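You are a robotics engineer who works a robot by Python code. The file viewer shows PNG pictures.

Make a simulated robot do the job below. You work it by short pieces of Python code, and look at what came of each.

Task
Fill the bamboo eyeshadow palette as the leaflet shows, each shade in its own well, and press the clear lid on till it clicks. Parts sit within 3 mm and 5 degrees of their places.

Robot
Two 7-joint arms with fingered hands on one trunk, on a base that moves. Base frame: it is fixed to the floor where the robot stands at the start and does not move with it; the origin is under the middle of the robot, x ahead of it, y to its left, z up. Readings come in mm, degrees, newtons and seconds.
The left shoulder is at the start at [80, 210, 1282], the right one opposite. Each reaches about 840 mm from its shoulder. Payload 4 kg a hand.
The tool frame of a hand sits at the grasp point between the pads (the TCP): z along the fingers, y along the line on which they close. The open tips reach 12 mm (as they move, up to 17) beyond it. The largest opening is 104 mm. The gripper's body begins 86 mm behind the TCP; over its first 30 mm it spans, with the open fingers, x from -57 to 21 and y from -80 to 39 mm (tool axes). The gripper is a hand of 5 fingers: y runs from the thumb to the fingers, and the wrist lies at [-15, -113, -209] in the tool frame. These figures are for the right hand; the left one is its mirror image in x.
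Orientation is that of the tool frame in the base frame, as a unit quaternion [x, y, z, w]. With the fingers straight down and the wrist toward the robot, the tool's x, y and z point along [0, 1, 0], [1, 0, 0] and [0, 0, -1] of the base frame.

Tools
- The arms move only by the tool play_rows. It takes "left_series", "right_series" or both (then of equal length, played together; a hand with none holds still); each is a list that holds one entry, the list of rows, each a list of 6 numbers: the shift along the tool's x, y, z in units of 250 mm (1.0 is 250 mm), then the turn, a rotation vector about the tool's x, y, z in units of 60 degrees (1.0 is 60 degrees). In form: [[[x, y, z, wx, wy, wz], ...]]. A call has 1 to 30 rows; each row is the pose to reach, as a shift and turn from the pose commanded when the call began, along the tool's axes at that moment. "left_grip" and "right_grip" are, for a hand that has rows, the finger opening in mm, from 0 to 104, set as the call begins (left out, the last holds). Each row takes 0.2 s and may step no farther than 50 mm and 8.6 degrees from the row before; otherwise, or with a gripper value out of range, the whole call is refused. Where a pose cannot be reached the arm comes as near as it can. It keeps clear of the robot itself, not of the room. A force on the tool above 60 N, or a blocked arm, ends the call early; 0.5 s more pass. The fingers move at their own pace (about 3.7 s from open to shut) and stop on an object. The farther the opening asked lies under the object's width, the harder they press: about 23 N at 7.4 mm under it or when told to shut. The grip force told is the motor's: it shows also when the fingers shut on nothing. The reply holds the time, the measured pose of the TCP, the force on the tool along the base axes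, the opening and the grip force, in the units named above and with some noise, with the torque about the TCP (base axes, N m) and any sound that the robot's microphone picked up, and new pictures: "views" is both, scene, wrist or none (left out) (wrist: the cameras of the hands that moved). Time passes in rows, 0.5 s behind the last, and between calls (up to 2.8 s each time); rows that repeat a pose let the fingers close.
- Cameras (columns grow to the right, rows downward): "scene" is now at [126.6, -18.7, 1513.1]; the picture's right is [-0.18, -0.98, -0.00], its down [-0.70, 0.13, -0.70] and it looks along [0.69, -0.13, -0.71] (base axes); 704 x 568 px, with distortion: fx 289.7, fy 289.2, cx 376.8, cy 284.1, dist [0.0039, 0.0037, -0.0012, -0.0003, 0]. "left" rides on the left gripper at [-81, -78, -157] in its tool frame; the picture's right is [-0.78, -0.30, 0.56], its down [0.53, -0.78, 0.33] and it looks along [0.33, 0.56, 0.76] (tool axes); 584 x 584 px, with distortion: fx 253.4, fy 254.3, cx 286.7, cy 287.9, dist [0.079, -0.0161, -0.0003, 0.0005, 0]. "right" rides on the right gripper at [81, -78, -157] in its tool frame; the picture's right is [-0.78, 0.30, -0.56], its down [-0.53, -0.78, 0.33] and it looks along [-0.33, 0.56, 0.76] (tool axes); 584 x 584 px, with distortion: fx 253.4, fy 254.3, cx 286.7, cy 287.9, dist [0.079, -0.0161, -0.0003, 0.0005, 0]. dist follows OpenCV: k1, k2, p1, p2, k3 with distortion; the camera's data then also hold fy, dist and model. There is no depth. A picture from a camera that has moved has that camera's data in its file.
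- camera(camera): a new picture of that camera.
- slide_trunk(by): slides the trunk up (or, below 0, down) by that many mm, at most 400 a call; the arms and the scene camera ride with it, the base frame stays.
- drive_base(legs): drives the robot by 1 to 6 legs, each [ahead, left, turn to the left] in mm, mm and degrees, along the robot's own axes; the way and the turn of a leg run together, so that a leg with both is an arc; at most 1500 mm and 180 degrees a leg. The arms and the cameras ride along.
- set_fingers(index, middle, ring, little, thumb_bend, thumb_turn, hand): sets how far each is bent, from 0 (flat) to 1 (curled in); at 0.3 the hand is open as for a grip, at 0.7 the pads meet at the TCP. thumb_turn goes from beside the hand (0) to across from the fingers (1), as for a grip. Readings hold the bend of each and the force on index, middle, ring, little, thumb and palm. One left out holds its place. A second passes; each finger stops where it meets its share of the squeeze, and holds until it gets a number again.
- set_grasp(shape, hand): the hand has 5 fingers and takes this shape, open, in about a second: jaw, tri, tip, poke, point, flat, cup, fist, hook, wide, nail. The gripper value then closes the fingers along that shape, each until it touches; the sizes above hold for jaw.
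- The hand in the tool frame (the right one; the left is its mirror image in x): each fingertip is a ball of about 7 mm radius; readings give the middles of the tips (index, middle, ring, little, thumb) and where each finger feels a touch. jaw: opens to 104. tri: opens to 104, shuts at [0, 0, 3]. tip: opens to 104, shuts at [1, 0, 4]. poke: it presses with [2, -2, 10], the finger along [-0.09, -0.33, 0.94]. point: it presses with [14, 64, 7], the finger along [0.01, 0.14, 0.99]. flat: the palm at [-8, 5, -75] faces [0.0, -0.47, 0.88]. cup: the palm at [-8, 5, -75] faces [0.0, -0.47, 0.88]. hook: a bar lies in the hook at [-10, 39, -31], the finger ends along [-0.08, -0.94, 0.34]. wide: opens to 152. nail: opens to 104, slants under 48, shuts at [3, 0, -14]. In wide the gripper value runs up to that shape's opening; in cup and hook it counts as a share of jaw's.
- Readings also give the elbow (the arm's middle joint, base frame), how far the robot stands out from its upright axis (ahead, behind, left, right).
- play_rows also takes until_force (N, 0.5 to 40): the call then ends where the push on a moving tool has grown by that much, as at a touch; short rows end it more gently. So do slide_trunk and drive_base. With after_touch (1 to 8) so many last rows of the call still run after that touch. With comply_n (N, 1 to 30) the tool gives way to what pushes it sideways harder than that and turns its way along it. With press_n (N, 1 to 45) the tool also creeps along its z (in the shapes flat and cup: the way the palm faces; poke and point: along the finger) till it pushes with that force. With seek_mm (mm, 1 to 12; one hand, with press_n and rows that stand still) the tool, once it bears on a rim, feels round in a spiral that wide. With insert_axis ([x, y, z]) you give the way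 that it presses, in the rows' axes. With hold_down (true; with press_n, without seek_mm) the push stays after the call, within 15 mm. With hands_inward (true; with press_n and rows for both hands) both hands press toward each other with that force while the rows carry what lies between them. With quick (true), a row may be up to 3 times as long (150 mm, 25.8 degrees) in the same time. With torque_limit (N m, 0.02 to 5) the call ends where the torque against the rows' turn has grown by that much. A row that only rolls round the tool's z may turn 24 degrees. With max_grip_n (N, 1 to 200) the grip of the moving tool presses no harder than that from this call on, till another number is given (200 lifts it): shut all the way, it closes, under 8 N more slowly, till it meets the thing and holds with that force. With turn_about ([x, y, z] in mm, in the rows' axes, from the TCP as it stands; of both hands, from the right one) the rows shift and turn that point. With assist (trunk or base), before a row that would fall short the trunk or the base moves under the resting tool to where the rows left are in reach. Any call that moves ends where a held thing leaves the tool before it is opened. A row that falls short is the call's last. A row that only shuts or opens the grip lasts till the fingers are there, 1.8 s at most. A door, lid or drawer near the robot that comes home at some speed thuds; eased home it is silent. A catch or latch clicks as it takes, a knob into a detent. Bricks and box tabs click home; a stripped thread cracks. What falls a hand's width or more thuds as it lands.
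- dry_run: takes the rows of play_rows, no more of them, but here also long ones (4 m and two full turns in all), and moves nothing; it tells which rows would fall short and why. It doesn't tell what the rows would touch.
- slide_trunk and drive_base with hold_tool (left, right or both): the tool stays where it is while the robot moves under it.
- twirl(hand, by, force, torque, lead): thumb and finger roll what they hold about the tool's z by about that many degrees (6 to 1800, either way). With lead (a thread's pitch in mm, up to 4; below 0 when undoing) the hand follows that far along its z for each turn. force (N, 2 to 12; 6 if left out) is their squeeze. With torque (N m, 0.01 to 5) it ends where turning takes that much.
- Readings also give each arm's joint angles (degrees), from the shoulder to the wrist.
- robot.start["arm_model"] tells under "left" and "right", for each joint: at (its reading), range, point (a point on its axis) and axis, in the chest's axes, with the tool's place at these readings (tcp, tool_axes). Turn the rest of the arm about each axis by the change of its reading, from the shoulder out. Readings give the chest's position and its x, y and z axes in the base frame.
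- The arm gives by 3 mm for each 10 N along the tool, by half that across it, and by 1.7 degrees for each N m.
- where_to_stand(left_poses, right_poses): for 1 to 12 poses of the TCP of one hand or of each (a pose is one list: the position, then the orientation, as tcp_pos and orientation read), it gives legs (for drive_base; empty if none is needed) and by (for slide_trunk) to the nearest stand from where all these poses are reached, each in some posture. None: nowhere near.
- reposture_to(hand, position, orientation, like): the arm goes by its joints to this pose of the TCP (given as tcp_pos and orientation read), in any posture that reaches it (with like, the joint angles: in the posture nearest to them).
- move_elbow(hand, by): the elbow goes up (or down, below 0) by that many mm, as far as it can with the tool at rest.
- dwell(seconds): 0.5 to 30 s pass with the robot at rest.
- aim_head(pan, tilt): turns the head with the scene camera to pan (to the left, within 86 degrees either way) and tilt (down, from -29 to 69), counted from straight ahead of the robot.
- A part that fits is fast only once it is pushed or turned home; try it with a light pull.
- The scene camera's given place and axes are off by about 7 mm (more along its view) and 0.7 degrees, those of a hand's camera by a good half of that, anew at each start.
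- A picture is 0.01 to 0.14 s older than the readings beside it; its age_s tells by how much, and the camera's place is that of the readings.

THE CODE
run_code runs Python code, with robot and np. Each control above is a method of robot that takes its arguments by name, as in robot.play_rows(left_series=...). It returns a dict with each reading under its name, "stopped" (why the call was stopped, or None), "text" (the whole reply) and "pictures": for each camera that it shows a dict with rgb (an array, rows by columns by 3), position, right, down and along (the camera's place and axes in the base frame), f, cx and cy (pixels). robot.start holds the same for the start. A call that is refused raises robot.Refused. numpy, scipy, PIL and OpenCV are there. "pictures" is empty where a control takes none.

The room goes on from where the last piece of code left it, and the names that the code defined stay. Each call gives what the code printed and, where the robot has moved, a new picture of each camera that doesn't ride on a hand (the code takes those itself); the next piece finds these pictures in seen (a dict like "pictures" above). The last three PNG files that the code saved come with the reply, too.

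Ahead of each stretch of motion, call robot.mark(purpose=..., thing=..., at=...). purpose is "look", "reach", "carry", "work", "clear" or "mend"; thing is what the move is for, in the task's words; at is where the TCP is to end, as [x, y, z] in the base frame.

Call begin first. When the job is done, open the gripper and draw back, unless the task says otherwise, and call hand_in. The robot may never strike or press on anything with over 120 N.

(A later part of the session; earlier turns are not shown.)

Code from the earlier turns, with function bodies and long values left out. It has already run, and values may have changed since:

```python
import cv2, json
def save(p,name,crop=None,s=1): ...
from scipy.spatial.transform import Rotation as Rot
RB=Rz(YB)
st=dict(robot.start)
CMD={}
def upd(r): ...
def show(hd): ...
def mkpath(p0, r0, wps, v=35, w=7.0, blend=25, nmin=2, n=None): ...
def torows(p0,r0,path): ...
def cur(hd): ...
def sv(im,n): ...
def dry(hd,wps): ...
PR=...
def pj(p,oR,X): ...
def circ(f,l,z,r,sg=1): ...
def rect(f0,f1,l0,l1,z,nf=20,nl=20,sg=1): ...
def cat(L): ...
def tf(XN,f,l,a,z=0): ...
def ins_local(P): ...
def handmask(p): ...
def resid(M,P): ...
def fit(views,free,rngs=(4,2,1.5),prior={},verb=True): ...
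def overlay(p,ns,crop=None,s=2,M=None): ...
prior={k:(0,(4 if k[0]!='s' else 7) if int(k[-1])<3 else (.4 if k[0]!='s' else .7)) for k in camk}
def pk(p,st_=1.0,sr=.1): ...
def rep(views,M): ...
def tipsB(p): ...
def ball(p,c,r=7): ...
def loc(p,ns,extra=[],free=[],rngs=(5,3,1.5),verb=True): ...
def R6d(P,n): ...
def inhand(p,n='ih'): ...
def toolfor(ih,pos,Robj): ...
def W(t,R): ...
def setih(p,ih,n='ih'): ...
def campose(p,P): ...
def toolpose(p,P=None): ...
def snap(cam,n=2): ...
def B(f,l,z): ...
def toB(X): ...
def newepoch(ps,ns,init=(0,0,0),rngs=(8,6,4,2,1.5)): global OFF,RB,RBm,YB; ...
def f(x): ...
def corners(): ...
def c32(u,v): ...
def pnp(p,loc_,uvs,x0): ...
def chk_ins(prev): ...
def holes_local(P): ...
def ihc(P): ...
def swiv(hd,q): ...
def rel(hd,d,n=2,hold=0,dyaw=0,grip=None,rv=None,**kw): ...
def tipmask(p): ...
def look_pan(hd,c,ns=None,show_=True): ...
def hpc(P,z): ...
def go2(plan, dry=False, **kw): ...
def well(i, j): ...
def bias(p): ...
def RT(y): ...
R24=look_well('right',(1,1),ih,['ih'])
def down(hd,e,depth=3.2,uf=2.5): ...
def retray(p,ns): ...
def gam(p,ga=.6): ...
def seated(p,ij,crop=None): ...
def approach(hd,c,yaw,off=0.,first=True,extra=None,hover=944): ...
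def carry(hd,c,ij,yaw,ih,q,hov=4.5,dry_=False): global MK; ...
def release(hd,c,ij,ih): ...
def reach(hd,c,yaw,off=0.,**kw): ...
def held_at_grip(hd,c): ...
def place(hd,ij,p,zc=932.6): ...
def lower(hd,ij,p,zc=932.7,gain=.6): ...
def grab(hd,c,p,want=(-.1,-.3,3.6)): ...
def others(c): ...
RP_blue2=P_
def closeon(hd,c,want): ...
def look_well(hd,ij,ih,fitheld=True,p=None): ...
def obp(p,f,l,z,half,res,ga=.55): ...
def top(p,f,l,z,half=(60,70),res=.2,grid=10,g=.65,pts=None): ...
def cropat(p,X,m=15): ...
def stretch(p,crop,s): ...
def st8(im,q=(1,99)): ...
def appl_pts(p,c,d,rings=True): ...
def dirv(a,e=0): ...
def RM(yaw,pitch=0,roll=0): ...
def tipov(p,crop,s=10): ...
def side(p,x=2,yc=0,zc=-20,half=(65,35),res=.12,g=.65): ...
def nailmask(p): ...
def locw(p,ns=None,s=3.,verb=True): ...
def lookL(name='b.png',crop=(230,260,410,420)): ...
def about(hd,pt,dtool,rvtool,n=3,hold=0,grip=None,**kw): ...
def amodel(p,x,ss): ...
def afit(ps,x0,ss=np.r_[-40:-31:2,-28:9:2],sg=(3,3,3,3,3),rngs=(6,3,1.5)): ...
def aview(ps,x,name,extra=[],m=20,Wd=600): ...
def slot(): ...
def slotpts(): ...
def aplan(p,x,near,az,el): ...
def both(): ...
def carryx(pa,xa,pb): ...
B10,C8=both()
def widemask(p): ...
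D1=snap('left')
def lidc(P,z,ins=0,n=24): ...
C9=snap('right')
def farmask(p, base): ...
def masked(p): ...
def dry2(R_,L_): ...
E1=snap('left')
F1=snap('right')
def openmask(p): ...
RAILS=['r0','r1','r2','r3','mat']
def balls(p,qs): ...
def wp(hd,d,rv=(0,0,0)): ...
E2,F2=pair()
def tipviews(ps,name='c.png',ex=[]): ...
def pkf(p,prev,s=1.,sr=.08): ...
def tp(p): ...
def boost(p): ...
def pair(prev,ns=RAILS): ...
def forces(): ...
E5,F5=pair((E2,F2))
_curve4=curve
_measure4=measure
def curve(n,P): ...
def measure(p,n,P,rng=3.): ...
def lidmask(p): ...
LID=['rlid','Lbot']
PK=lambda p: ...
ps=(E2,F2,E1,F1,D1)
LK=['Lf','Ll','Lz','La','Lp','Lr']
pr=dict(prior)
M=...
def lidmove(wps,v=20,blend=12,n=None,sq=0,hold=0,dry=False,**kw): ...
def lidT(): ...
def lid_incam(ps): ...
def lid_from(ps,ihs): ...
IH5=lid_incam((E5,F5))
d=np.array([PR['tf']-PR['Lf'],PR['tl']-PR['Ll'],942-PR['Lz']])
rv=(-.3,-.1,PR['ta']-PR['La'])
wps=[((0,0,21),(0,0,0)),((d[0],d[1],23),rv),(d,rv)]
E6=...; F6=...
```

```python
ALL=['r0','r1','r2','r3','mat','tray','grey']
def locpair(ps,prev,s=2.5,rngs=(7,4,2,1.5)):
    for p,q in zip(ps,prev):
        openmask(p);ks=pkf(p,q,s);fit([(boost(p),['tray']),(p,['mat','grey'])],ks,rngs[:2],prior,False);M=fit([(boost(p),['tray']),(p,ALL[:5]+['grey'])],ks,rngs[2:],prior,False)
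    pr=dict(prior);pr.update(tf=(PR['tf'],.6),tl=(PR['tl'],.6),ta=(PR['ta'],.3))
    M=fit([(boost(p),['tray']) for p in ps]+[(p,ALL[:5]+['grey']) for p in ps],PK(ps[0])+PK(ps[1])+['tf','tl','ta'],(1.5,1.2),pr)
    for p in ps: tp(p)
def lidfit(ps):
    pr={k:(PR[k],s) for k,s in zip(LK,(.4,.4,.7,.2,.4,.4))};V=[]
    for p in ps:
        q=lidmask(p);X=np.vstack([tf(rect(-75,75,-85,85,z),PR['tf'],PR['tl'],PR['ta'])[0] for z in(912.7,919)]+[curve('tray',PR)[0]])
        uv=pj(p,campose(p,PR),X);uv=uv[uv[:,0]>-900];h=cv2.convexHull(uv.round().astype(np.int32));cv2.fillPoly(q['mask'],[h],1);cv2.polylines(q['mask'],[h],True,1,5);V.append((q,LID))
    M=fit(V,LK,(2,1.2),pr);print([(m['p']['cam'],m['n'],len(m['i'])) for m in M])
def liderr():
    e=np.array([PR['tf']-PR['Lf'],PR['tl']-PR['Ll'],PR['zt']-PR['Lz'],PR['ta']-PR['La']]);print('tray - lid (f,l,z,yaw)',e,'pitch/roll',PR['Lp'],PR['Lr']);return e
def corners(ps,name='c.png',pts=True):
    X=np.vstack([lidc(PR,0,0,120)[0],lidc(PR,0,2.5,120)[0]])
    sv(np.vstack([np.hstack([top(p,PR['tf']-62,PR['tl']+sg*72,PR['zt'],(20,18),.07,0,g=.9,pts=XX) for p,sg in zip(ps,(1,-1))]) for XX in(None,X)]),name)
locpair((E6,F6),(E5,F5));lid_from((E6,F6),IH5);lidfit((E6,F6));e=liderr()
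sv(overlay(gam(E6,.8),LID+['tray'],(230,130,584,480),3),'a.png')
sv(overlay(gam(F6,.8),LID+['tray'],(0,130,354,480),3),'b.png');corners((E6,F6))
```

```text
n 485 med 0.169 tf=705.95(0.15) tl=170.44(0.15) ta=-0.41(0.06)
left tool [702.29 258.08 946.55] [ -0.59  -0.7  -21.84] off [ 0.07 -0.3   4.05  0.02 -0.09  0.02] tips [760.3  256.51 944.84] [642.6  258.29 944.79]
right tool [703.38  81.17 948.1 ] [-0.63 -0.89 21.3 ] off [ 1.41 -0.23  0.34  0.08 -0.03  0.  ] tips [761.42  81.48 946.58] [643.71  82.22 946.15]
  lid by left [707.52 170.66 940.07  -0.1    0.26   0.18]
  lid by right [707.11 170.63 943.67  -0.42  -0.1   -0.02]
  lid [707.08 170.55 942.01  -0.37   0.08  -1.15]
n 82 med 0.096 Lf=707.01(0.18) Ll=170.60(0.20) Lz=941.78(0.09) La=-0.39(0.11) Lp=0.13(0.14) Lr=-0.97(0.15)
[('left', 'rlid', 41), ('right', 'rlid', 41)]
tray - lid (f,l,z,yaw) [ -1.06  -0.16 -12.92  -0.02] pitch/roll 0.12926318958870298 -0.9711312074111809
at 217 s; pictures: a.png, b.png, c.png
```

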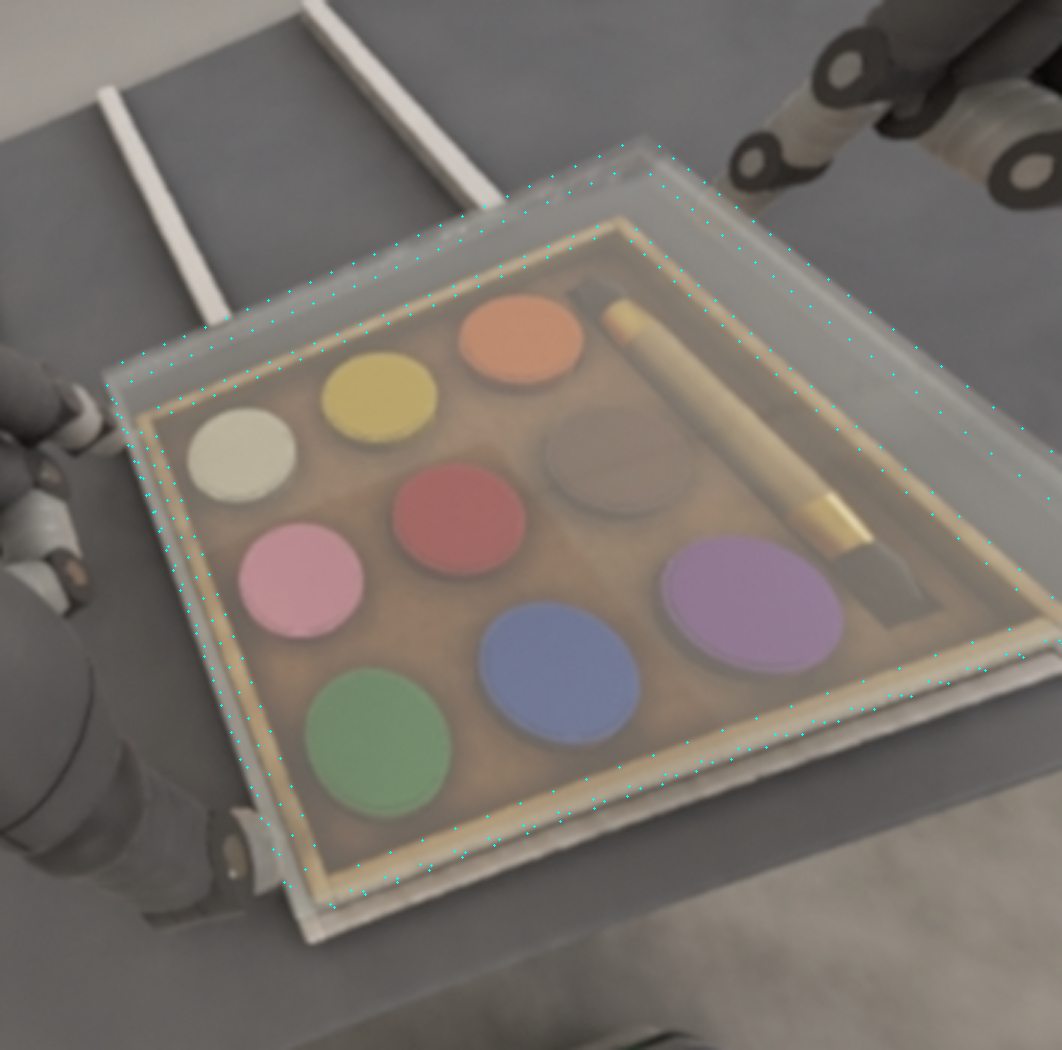

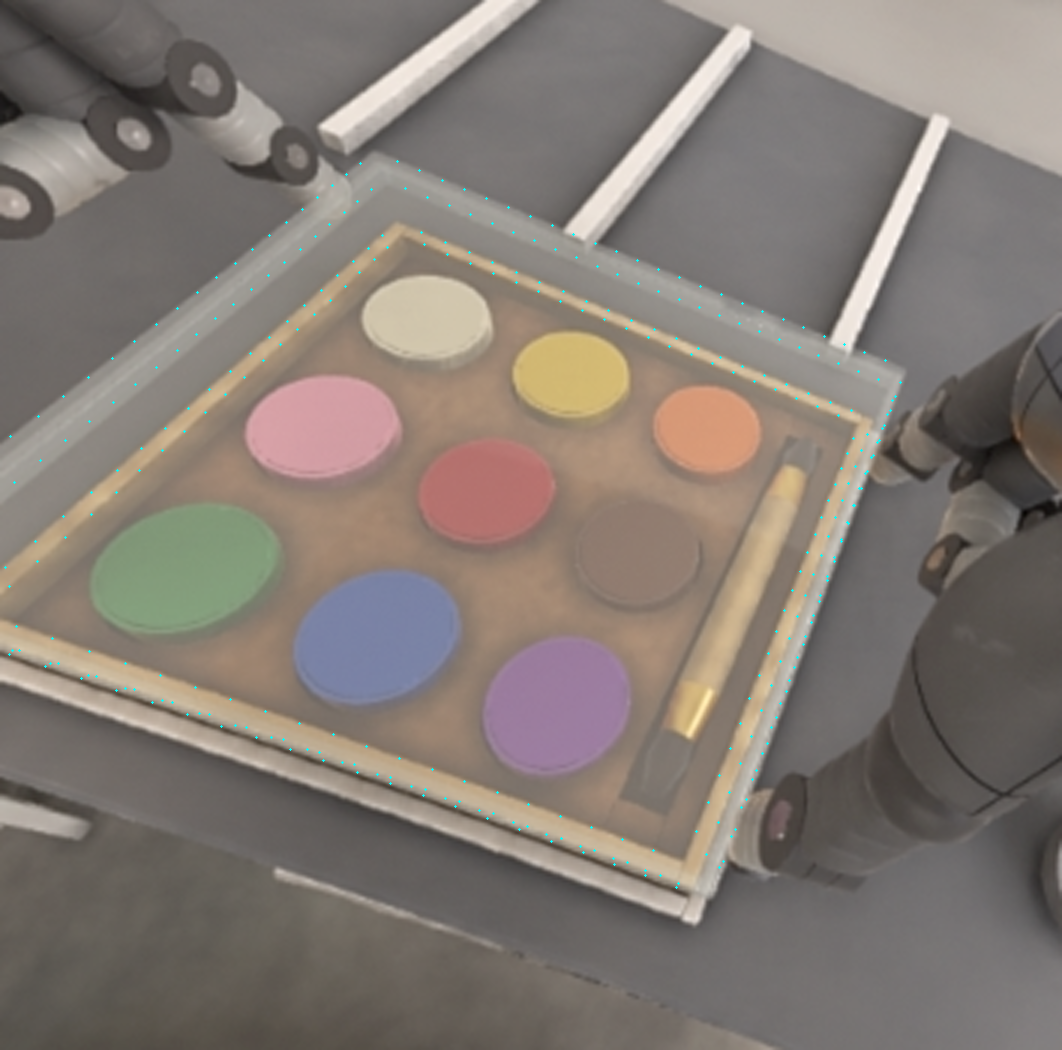

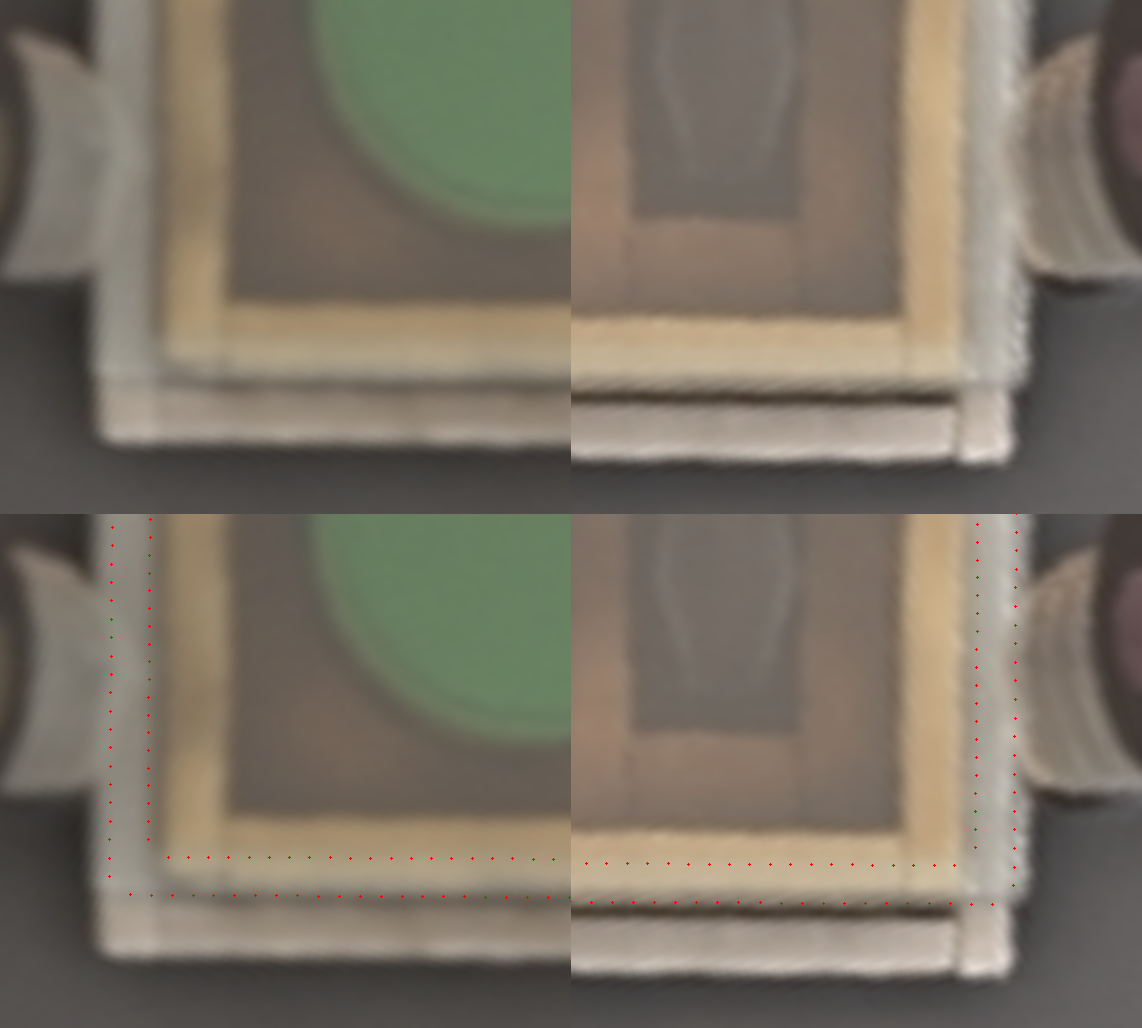

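```python
IH6=lid_incam((E6,F6))
rv=(1.0,-.1,0)
lidmove([((-1.2,-.1,-4),rv),((-1.2,-.1,-11),rv)],n=4,blend=.1)
E7=snap('left',3);F7=snap('right',3)
locpair((E7,F7),(E6,F6),1.2,(4,2.5,2,1.5));lid_from((E7,F7),IH6);lidfit((E7,F7));e=liderr();corners((E7,F7))
```

```text
left t 217.9 B [701.17 257.7  932.8 ] ypr [ -0.73  -1.23 -20.79] F [2.3, 5.7, 0.3] w 100.1 gf 3.2 ff [2.5, 0.1, 0.0, 0.0, 3.9, 0.1] stop None
right t 217.9 B [700.56  80.74 934.7 ] ypr [-0.73 -1.14 22.42] F [-1.8, -7.2, -1.4] w 88.2 gf 3.5 ff [3.0, 0.0, 0.1, 0.1, 3.5, 0.0] stop None
  > left_touch: [[-3.3, 59.7, 2.8], -, -, -, [-3.9, -54.8, 3.0]]
  > right_touch: [[4.3, 46.9, 6.8], -, -, -, [4.8, -56.5, 4.3]]
left F(mat) [0.  6.1 0.3] M [ 0.03  0.01 -0.02] idx/thumb 2.5 3.9 tips [1.3, 59.5, 0.6] [0.5, -55.1, 1.0] cmd [698.19 256.41 933.87]
right F(mat) [ 1.  -7.4 -1.4] M [-0.04 -0.03  0.03] idx/thumb 3.0 3.5 tips [0.5, 47.0, 5.2] [-0.6, -56.0, 0.5] cmd [700.97  85.75 932.79]
n 479 med 0.127 tf=706.33(0.11) tl=170.11(0.14) ta=-0.32(0.06)
left tool [701.43 258.11 937.89] [ -0.62  -1.16 -20.65] off [ 1.83 -1.29  4.96 -0.01 -0.21 -0.01] tips [759.45 256.57 936.63] [641.76 258.37 935.66]
right tool [702.38  81.06 935.75] [-0.63 -1.03 22.39] off [ 1.51  0.16 -0.19  0.   -0.05 -0.06] tips [760.43  81.41 934.39] [642.72  82.14 933.66]
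  lid by left [706.18 170.74 931.35  -0.4   -0.33   0.22]
  lid by right [706.   170.6  931.14  -0.37  -0.02   0.12]
  lid [706.11 170.67 931.31  -0.42  -0.17   0.23]
n 87 med 0.086 Lf=706.01(0.18) Ll=170.65(0.19) Lz=931.17(0.09) La=-0.39(0.11) Lp=-0.28(0.15) Lr=0.18(0.15)
[('left', 'rlid', 43), ('right', 'rlid', 44)]
tray - lid (f,l,z,yaw) [ 0.32 -0.54 -2.32  0.07] pitch/roll -0.28153711378543944 0.1821608878089
at 218 s; pictures: scene, c.png
```

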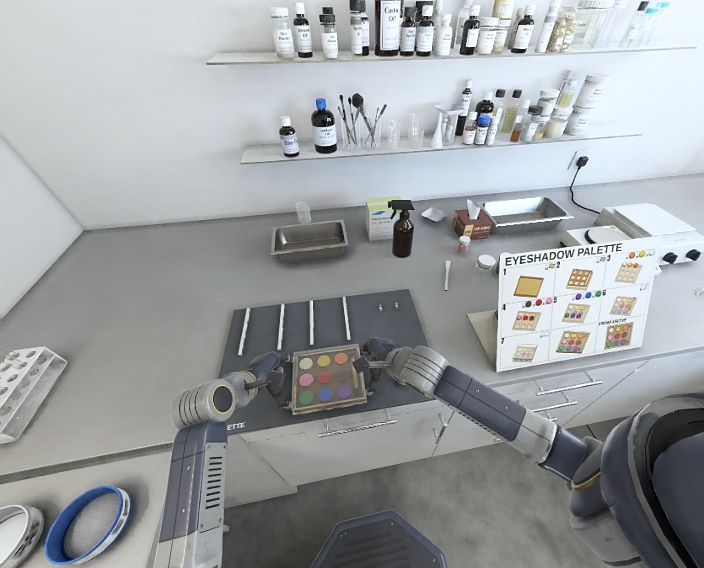

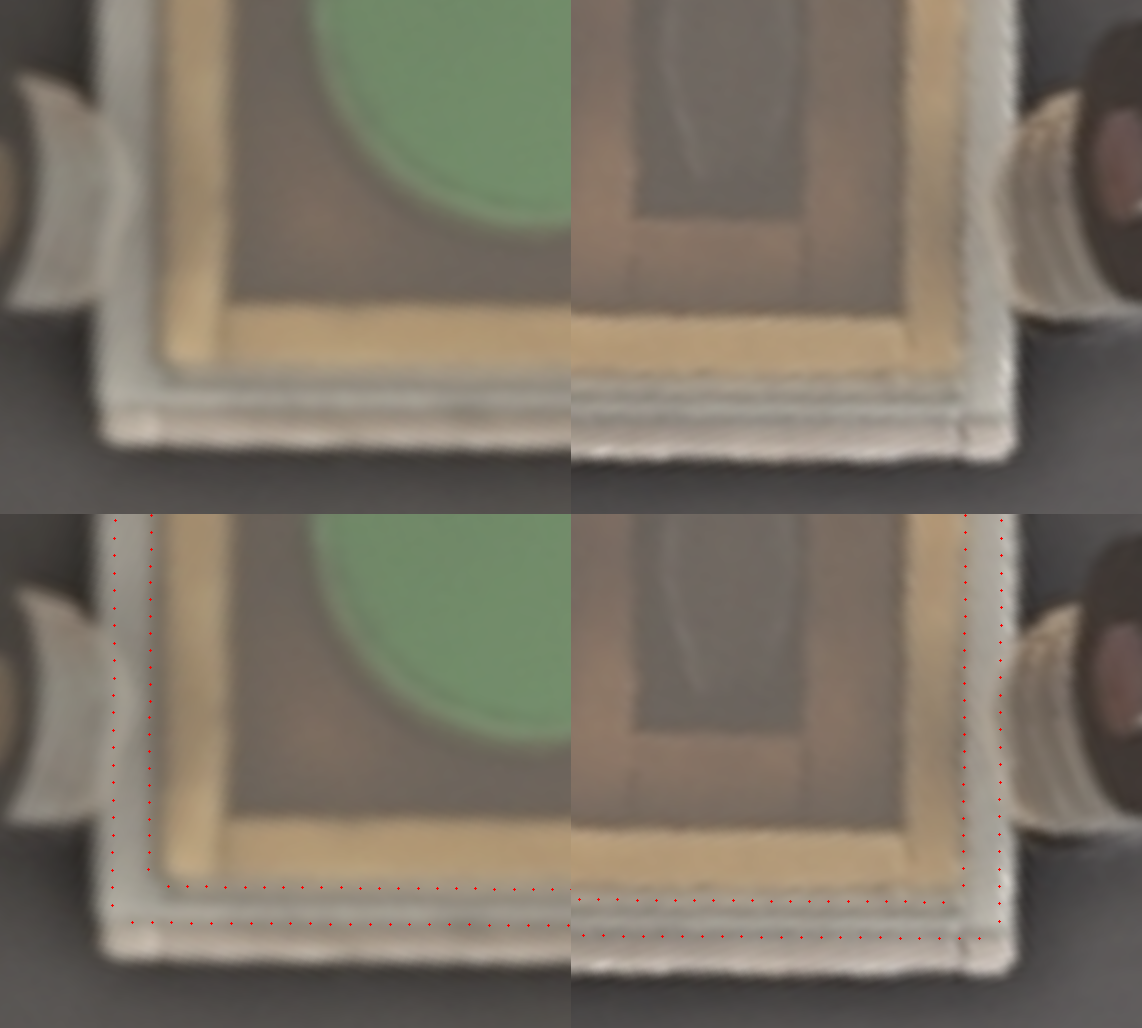

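```python
IH7=lid_incam((E7,F7));cmd7={h:cur(h) for h in('left','right')}
lidmove([((.25,-.5,-.8),(0,0,0)),((.25,-.5,-7),(0,0,0))],n=5,blend=.1,until_force=3)
E8=snap('left',3);F8=snap('right',3)
locpair((E8,F8),(E7,F7),1.2,(4,2.5,2,1.5));lid_from((E8,F8),IH7);lidfit((E8,F8));e=liderr();corners((E8,F8))
sv(overlay(gam(E8,.8),[],(230,130,584,480),3),'a.png')
sv(overlay(gam(F8,.8),[],(0,130,354,480),3),'b.png')
```

```text
left t 219.1 B [699.46 256.59 926.8 ] ypr [ -0.79  -1.24 -20.77] F [2.5, 6.3, -1.0] w 100.1 gf 4.1 ff [2.9, 0.1, 0.0, 0.1, 3.9, 0.0] stop None
right t 219.1 B [700.67  80.46 926.6 ] ypr [-0.86 -1.02 22.48] F [-3.3, -6.4, 1.1] w 88.4 gf 3.5 ff [3.1, 0.0, 0.0, 0.0, 4.0, 0.0] stop None
  > left_touch: [[-3.0, 60.3, 3.2], -, -, -, [-4.2, -54.8, 2.9]]
  > right_touch: [[3.9, 47.5, 7.7], -, -, -, [5.2, -55.6, 3.9]]
left F(mat) [-0.   6.8 -1. ] M [-0.04  0.04 -0.05] idx/thumb 2.9 3.9 tips [1.3, 59.5, 0.6] [0.5, -55.1, 1.0] cmd [698.44 255.91 926.87]
right F(mat) [-0.7 -7.2  1.1] M [-0.    0.01  0.04] idx/thumb 3.1 4.0 tips [0.4, 48.2, 4.9] [-0.6, -56.0, 0.5] cmd [701.22  85.25 925.79]
n 473 med 0.128 tf=706.36(0.11) tl=169.96(0.14) ta=-0.28(0.06)
left tool [701.37 257.64 930.7 ] [ -0.59  -1.15 -20.59] off [ 0.58 -1.95  4.85 -0.05 -0.2   0.05] tips [759.4  256.13 929.44] [641.7  257.87 928.47]
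right tool [702.78  80.79 928.91] [-0.63 -0.96 22.38] off [ 1.05  0.25 -0.14 -0.02 -0.1  -0.02] tips [760.82  81.14 927.47] [643.11  81.87 926.89]
  lid by left [706.01 170.18 923.89  -0.36  -0.28   0.25]
  lid by right [706.41 170.38 924.3   -0.39  -0.21   0.17]
  lid [706.18 170.28 924.15  -0.28  -0.24   0.06]
n 85 med 0.095 Lf=706.18(0.19) Ll=170.21(0.20) Lz=924.36(0.09) La=-0.25(0.12) Lp=-0.18(0.15) Lr=0.01(0.16)
[('left', 'rlid', 43), ('right', 'rlid', 42)]
tray - lid (f,l,z,yaw) [ 0.18 -0.25  4.49 -0.03] pitch/roll -0.1825297727692867 0.013153356740495725
at 219 s; pictures: scene, c.png, a.png, b.png
```

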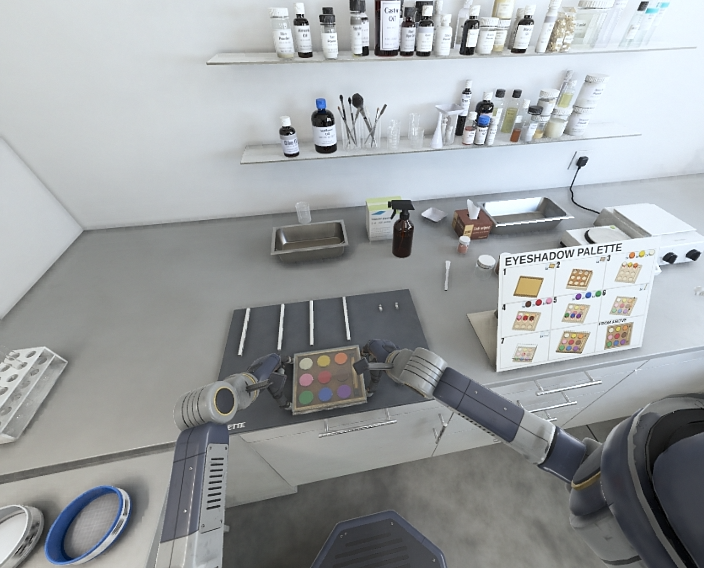

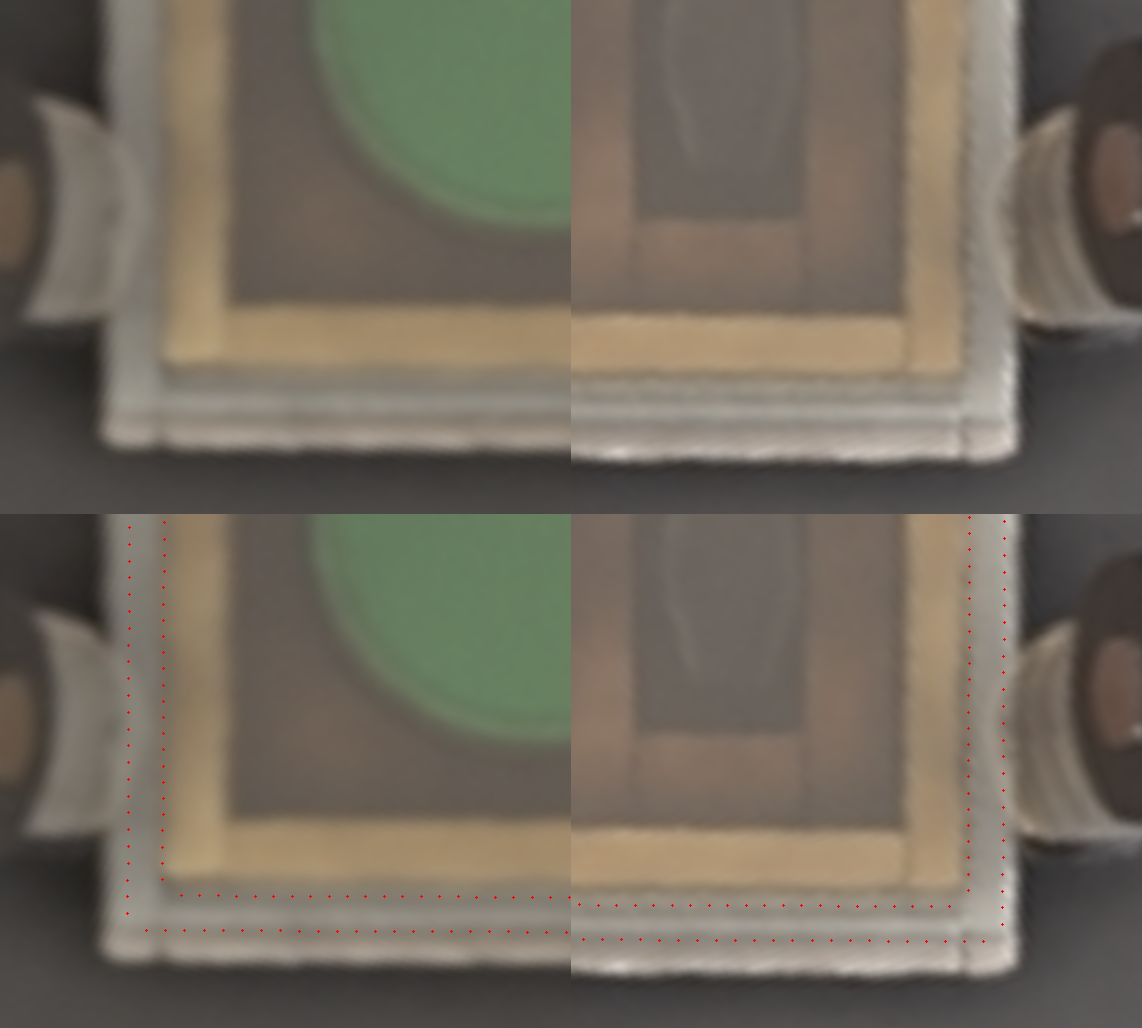

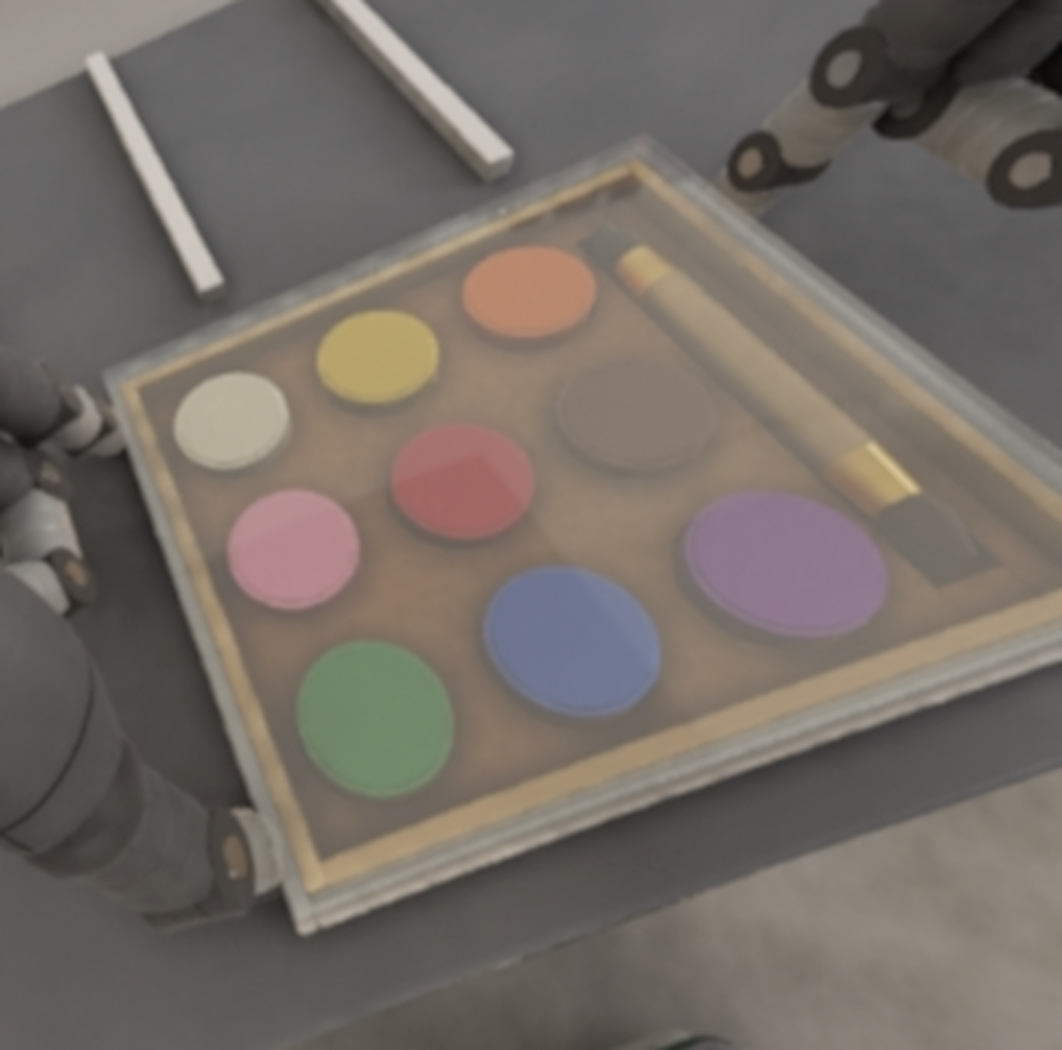

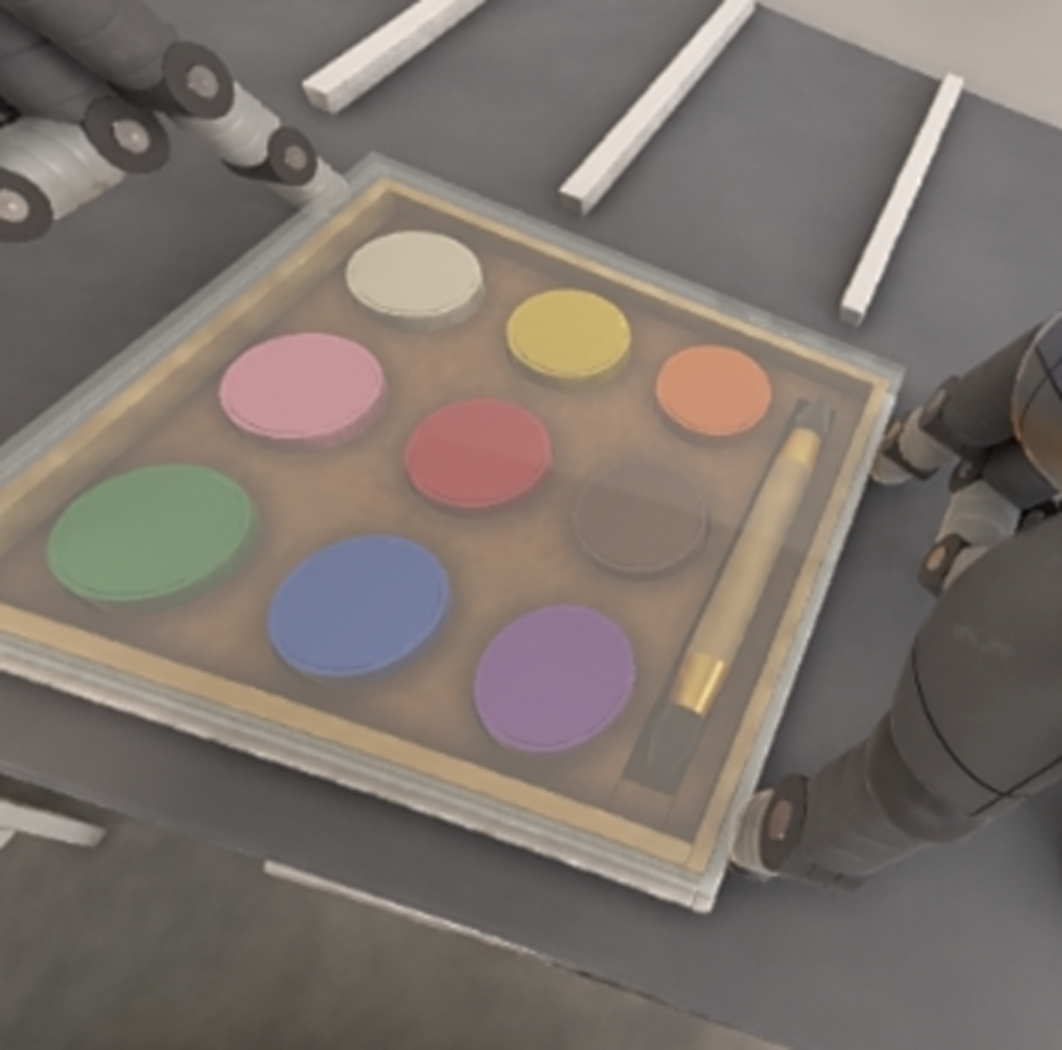

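```python
print(tipsB(E8)[[0,4]],tipsB(F8)[[0,4]]);L8={k:PR[k] for k in LK}
rvR=(0,-1.2,0);rvL=(0,.9,0)
planC={'left':dict(wps=[wp('left',(0,1,-1.3)),wp('left',(0,11,-1.3)),wp('left',(0,11,19),rvL),wp('left',(2.5,-12,19),rvL)],n=10,blend=5),
       'right':dict(wps=[wp('right',(0,-1,-1.)),wp('right',(0,-11,-1.)),wp('right',(0,-11,21),rvR),wp('right',(7,13,21),rvR)],n=10,blend=5)}
go2(planC,dry=True)
robot.mark(purpose='reach',thing='clear lid',at=planC['right']['wps'][-1][0].tolist())
go2(planC);forces()
E9=snap('left',3);F9=snap('right',3)
locpair((E9,F9),(E8,F8),1.5,(5,3,2,1.5));PR['Lz']=923.3;lidfit((E9,F9));e=liderr();corners((E9,F9));print(tipsB(E9)[[0,4]],tipsB(F9)[[0,4]])
sv(overlay(gam(E9,.8),['rlid'],(230,150,584,500),3),'a.png')
sv(overlay(gam(F9,.8),['rlid'],(0,150,354,500),3),'b.png')
```

```text
[[760.89 258.03 930.88]
 [646.31 258.32 928.48]] [[751.07  82.49 925.33]
 [646.8   81.04 927.28]]
10 every row is in reach
left fingertips at the last pose, as now bent (base frame): [[794.0, -31.0, 944.0], [744.0, 16.0, 986.0], [749.0, 33.0, 988.0], [748.0, 46.0, 990.0], [688.0, 13.0, 944.0]]
right fingertips at the last pose, as now bent (base frame): [[734.0, -162.0, 945.0], [674.0, -167.0, 988.0], [664.0, -184.0, 988.0], [654.0, -191.0, 990.0], [637.0, -125.0, 944.0]]
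left t 220.1 B [699.67 266.9  934.8 ] ypr [ -0.84  -0.63 -21.07] F [1.0, 0.5, -0.3] w 100.8 gf 0.1 ff [0.1, 0.0, 0.1, 0.0, 0.0, 0.0] stop stopped in row 4 (left hand): the held thing left the tool; the commanded pose is now the measured one
right t 220.1 B [700.77  73.72 935.  ] ypr [-0.58 -1.2  22.68] F [0.2, 0.7, 0.6] w 88.6 gf 0.1 ff [0.0, 0.0, 0.1, 0.0, 0.0, 0.1] stop stopped in row 4 (left hand): the held thing left the tool; the commanded pose is now the measured one
  > stopped in row 4 (left hand): the held thing left the tool; the commanded pose is now the measured one
left F(mat) [ 0.7  0.8 -0.3] M [ 0.04 -0.01 -0.01] idx/thumb 0.1 0.0 tips [0.1, 61.7, 1.3] [-3.7, -55.2, 0.9] cmd [699.67 266.9  934.8 ]
right F(mat) [-0.1  0.7  0.6] M [0.01 0.02 0.02] idx/thumb 0.0 0.0 tips [1.2, 49.6, 6.1] [5.0, -55.4, 2.2] cmd [700.77  73.72 935.  ]
n 482 med 0.132 tf=706.31(0.10) tl=169.93(0.14) ta=-0.26(0.06)
left tool [700.79 264.82 938.36] [ -0.82  -0.64 -20.79] off [ 0.15 -1.27  4.51 -0.09 -0.21 -0.02] tips [758.8  263.07 936.57] [641.11 265.27 936.66]
right tool [702.01  73.67 937.86] [-0.36 -1.27 22.75] off [ 0.52 -0.01  0.06  0.01 -0.02 -0.05] tips [760.06  74.31 936.76] [642.35  74.47 935.52]
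n 84 med 0.072 Lf=705.85(0.18) Ll=170.08(0.21) Lz=924.29(0.09) La=-0.31(0.11) Lp=0.01(0.15) Lr=-0.02(0.16)
[('left', 'rlid', 42), ('right', 'rlid', 42)]
tray - lid (f,l,z,yaw) [ 0.46 -0.15  4.56  0.05] pitch/roll 0.0067523436823957094 -0.02171434194177214
[[762.49 263.57 937.79]
 [645.54 261.82 938.22]] [[751.73  76.82 933.81]
 [646.66  79.48 936.54]]
at 220 s; pictures: scene, c.png, a.png, b.png
```

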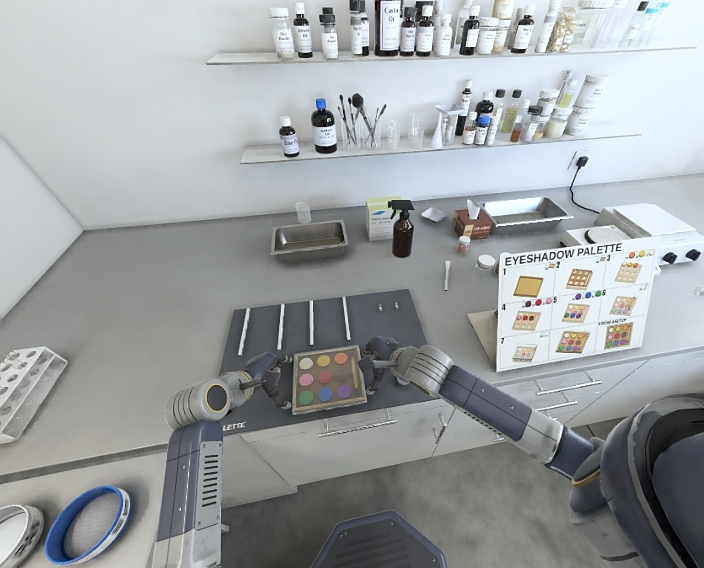

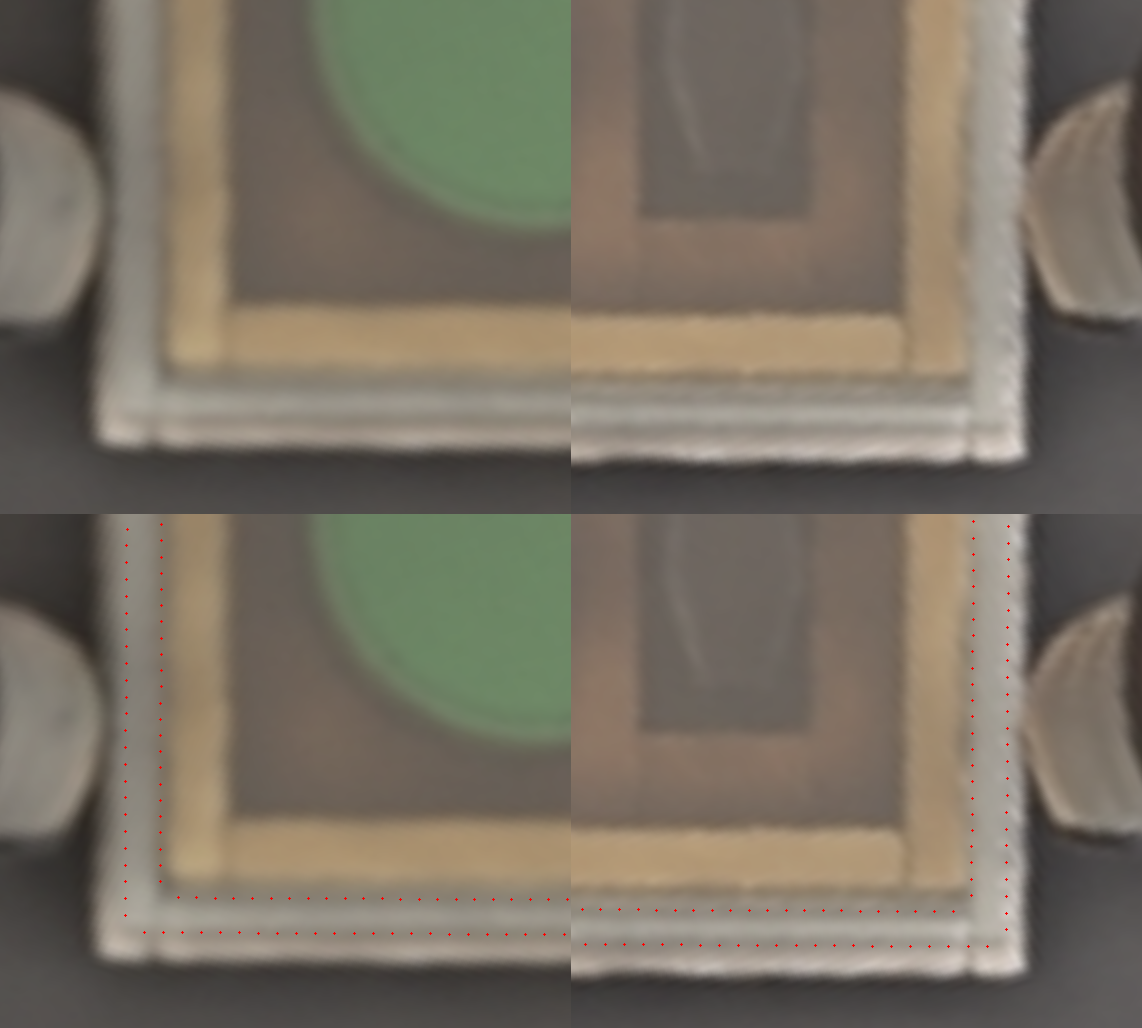

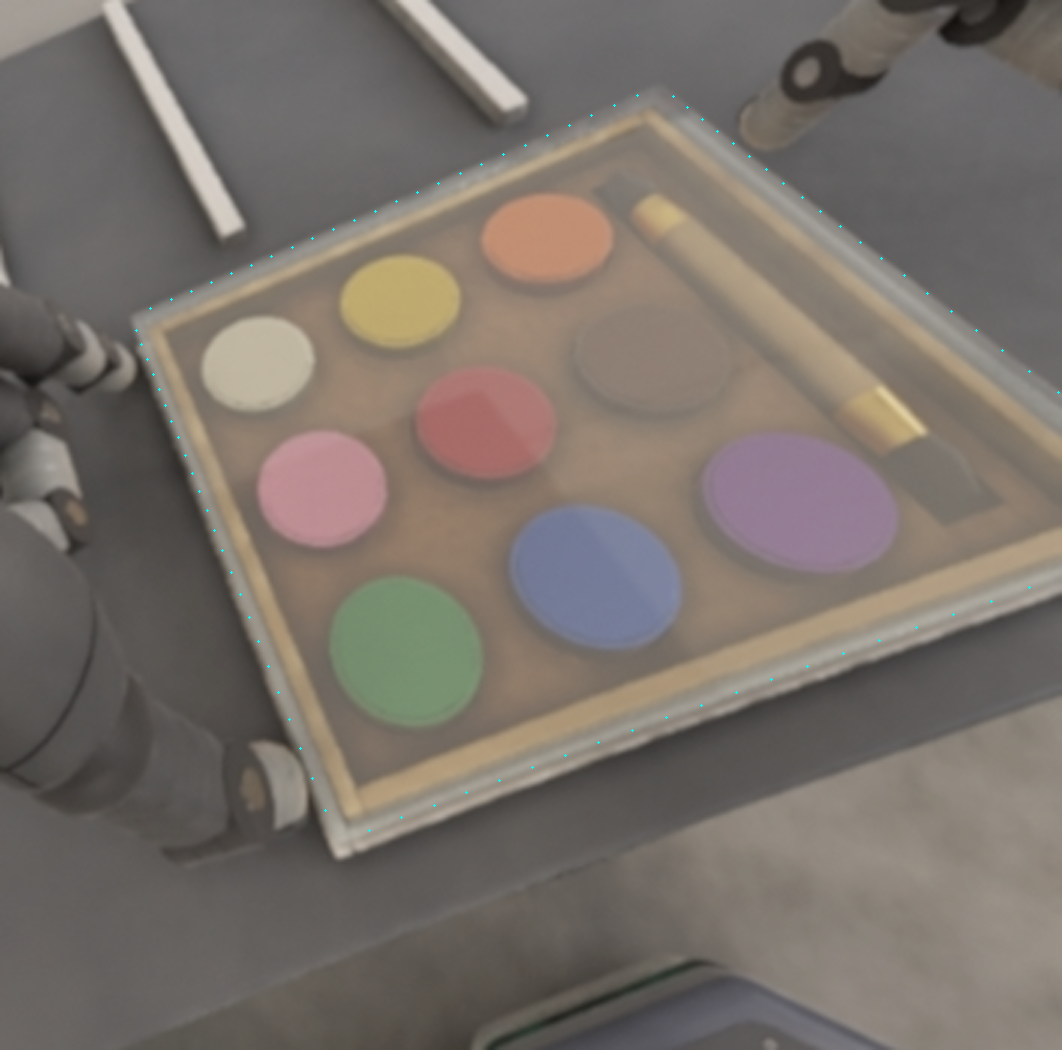

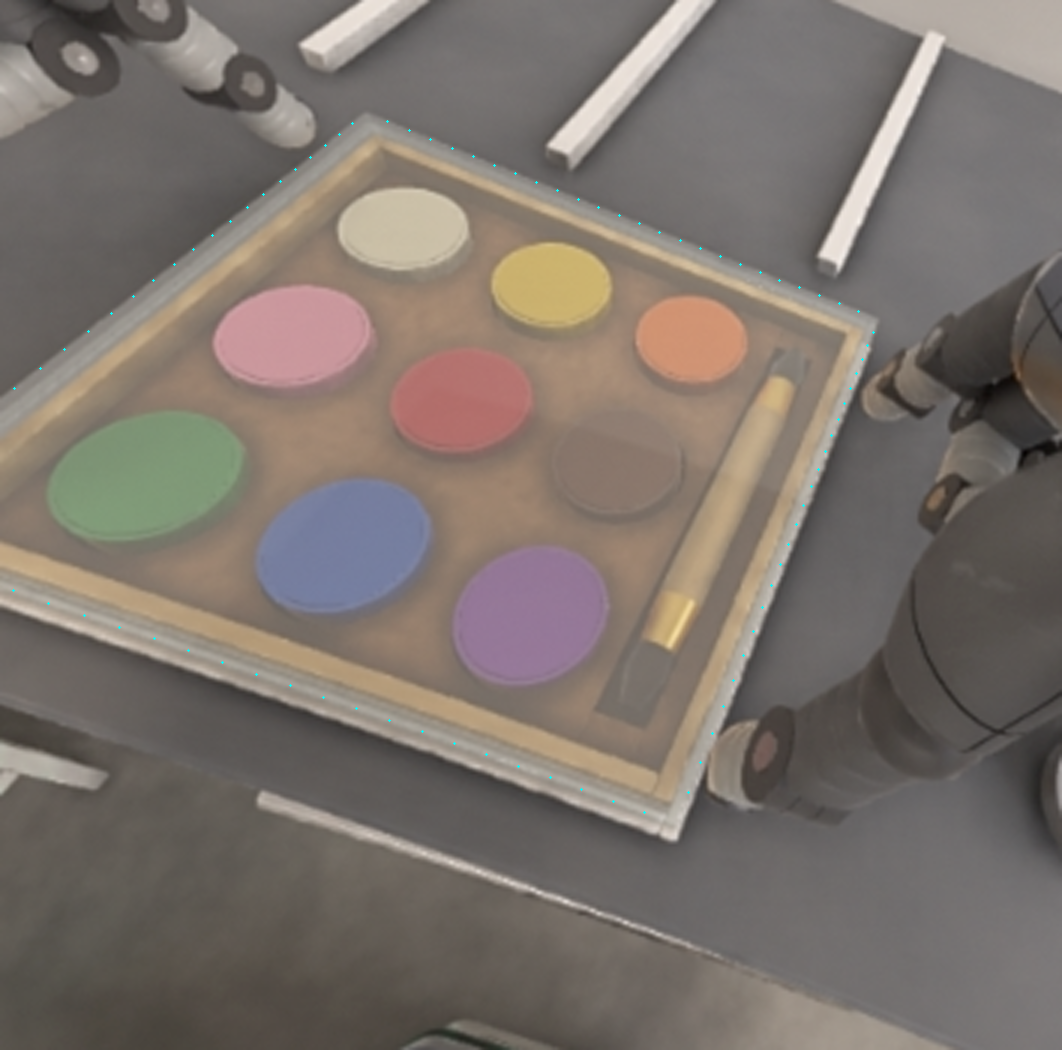

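```python
L9={k:PR[k] for k in LK}
rvR=(0,-1.0,0)
go2({'left':dict(wps=[wp('left',(0,0,8)),wp('left',(2,-21.5,8))],n=5,blend=3),
     'right':dict(wps=[wp('right',(0,0,10.7),rvR),wp('right',(7,21,10.7),rvR)],n=5,blend=3)});forces()
if not st['stopped'] and max(np.linalg.norm(st[h+'_contact_force']) for h in('left','right'))<3:
    robot.mark(purpose='work',thing='clear lid',at=(cur('right')[0]-[0,0,12]).tolist())
    r=go2({h:dict(wps=[wp(h,(0,0,-13))],n=7) for h in('left','right')},until_force=12,hold=2);forces()
    print({k:v for k,v in r.items() if 'sound' in k or 'hear' in k});print(r['text'][-500:])
E10=snap('left',3);F10=snap('right',3)
locpair((E10,F10),(E9,F9),1.5,(5,3,2,1.5));lidfit((E10,F10));e=liderr();print(tipsB(E10)[[0,4]],tipsB(F10)[[0,4]])
sv(overlay(gam(E10,.8),['rlid'],(230,130,584,500),3),'a.png')
sv(overlay(gam(F10,.8),['rlid'],(0,130,354,500),3),'b.png')
```

```text
left t 222.3 B [701.71 245.54 942.8 ] ypr [ -1.01  -0.57 -21.  ] F [0.1, 0.5, -0.6] w 100.8 gf 0.1 ff [0.0, 0.0, 0.0, 0.0, 0.0, 0.0] stop None
right t 222.3 B [708.11  96.66 945.5 ] ypr [-0.51 -2.16 22.61] F [0.1, -0.7, 0.8] w 88.6 gf 0.0 ff [0.0, 0.0, 0.0, 0.0, 0.0, 0.0] stop None
left F(mat) [-0.1  0.5 -0.6] M [-0.03 -0.01 -0.01] idx/thumb 0.0 0.0 tips [0.1, 61.7, 1.3] [-3.7, -55.2, 0.9] cmd [701.67 245.4  942.8 ]
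right F(mat) [ 0.4 -0.6  0.8] M [0.02 0.01 0.02] idx/thumb 0.0 0.0 tips [1.2, 49.6, 6.1] [5.0, -55.4, 2.2] cmd [707.77  94.72 945.7 ]
left t 224.2 B [703.4  245.89 938.8 ] ypr [ -0.95  -0.39 -21.02] F [0.9, 0.6, 2.8] w 101.4 gf 1.9 ff [0.0, 0.0, 0.1, 0.0, 3.1, 0.0] stop stopped in row 7 (left hand): the force on the tool changed by as much as was asked; the commanded pose now lies on the row's line, as far along as the tool got
right t 224.2 B [708.74  96.15 940.3 ] ypr [-0.43 -1.75 22.61] F [1.3, -0.2, 3.5] w 89.2 gf 1.0 ff [0.1, 0.0, 0.0, 0.0, 2.2, 0.0] stop stopped in row 7 (left hand): the force on the tool changed by as much as was asked; the commanded pose now lies on the row's line, as far along as the tool got
  > left_touch: [-, -, -, -, [1.1, -60.3, 9.0]]
  > right_touch: [-, -, -, -, [0.6, -62.2, 9.4]]
  > heard: snap
  > stopped in row 7 (left hand): the force on the tool changed by as much as was asked; the commanded pose now lies on the row's line, as far along as the tool got
left F(mat) [0.6 0.9 2.8] M [-0.01  0.2  -0.07] idx/thumb 0.0 3.1 tips [0.1, 61.7, 1.3] [-3.7, -55.2, 0.9] cmd [703.4  245.89 938.8 ]
right F(mat) [1.3 0.3 3.5] M [-0.01  0.14  0.  ] idx/thumb 0.1 2.2 tips [1.2, 49.6, 6.1] [4.3, -56.3, 1.0] cmd [708.74  96.15 940.3 ]
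{'heard': 'snap'}
 about the tool's z of: [130.0, -340.0]
trunk travel left (down, up): [-716.0, 124.0]
robot x, y, heading: [271.9, 46.4, -20.6]
stands out: [524.0, 270.0, 283.0, 422.0]
chest position: [276.7, 43.9, 1340.0]
chest axes: [[0.9357, -0.3528, -0.0016], [0.3528, 0.9357, 0.0001], [0.0015, -0.0007, 1.0]]
head pan, tilt: [-10.6, 45.1]
heard: snap
stopped in row 7 (left hand): the force on the tool changed by as much as was asked; the commanded pose now lies on the row's line, as far along as the tool got
n 440 med 0.118 tf=705.99(0.09) tl=169.78(0.13) ta=-0.30(0.06)
left tool [703.51 245.63 942.57] [ -0.83  -0.28 -20.77] off [ 0.84 -1.31  4.01 -0.14 -0.22 -0.03] tips [761.5  243.86 940.42] [643.81 246.1  941.25]
right tool [709.53  95.75 941.49] [-0.29 -1.8  22.62] off [ 1.16  0.16  0.9   0.05 -0.05 -0.08] tips [767.58  96.45 940.92] [649.9   96.48 938.6 ]
n 82 med 0.064 Lf=705.80(0.19) Ll=170.05(0.19) Lz=923.22(0.10) La=-0.15(0.11) Lp=-0.01(0.16) Lr=-0.01(0.19)
[('left', 'rlid', 40), ('right', 'rlid', 42)]
tray - lid (f,l,z,yaw) [ 0.19 -0.26  5.64 -0.14] pitch/roll -0.00560377350102137 -0.009049410480638462
[[765.2  244.36 941.61]
 [648.26 242.65 942.77]] [[759.29  98.95 937.89]
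 [653.26 100.39 940.45]]
at 224 s; pictures: scene, a.png, b.png
```

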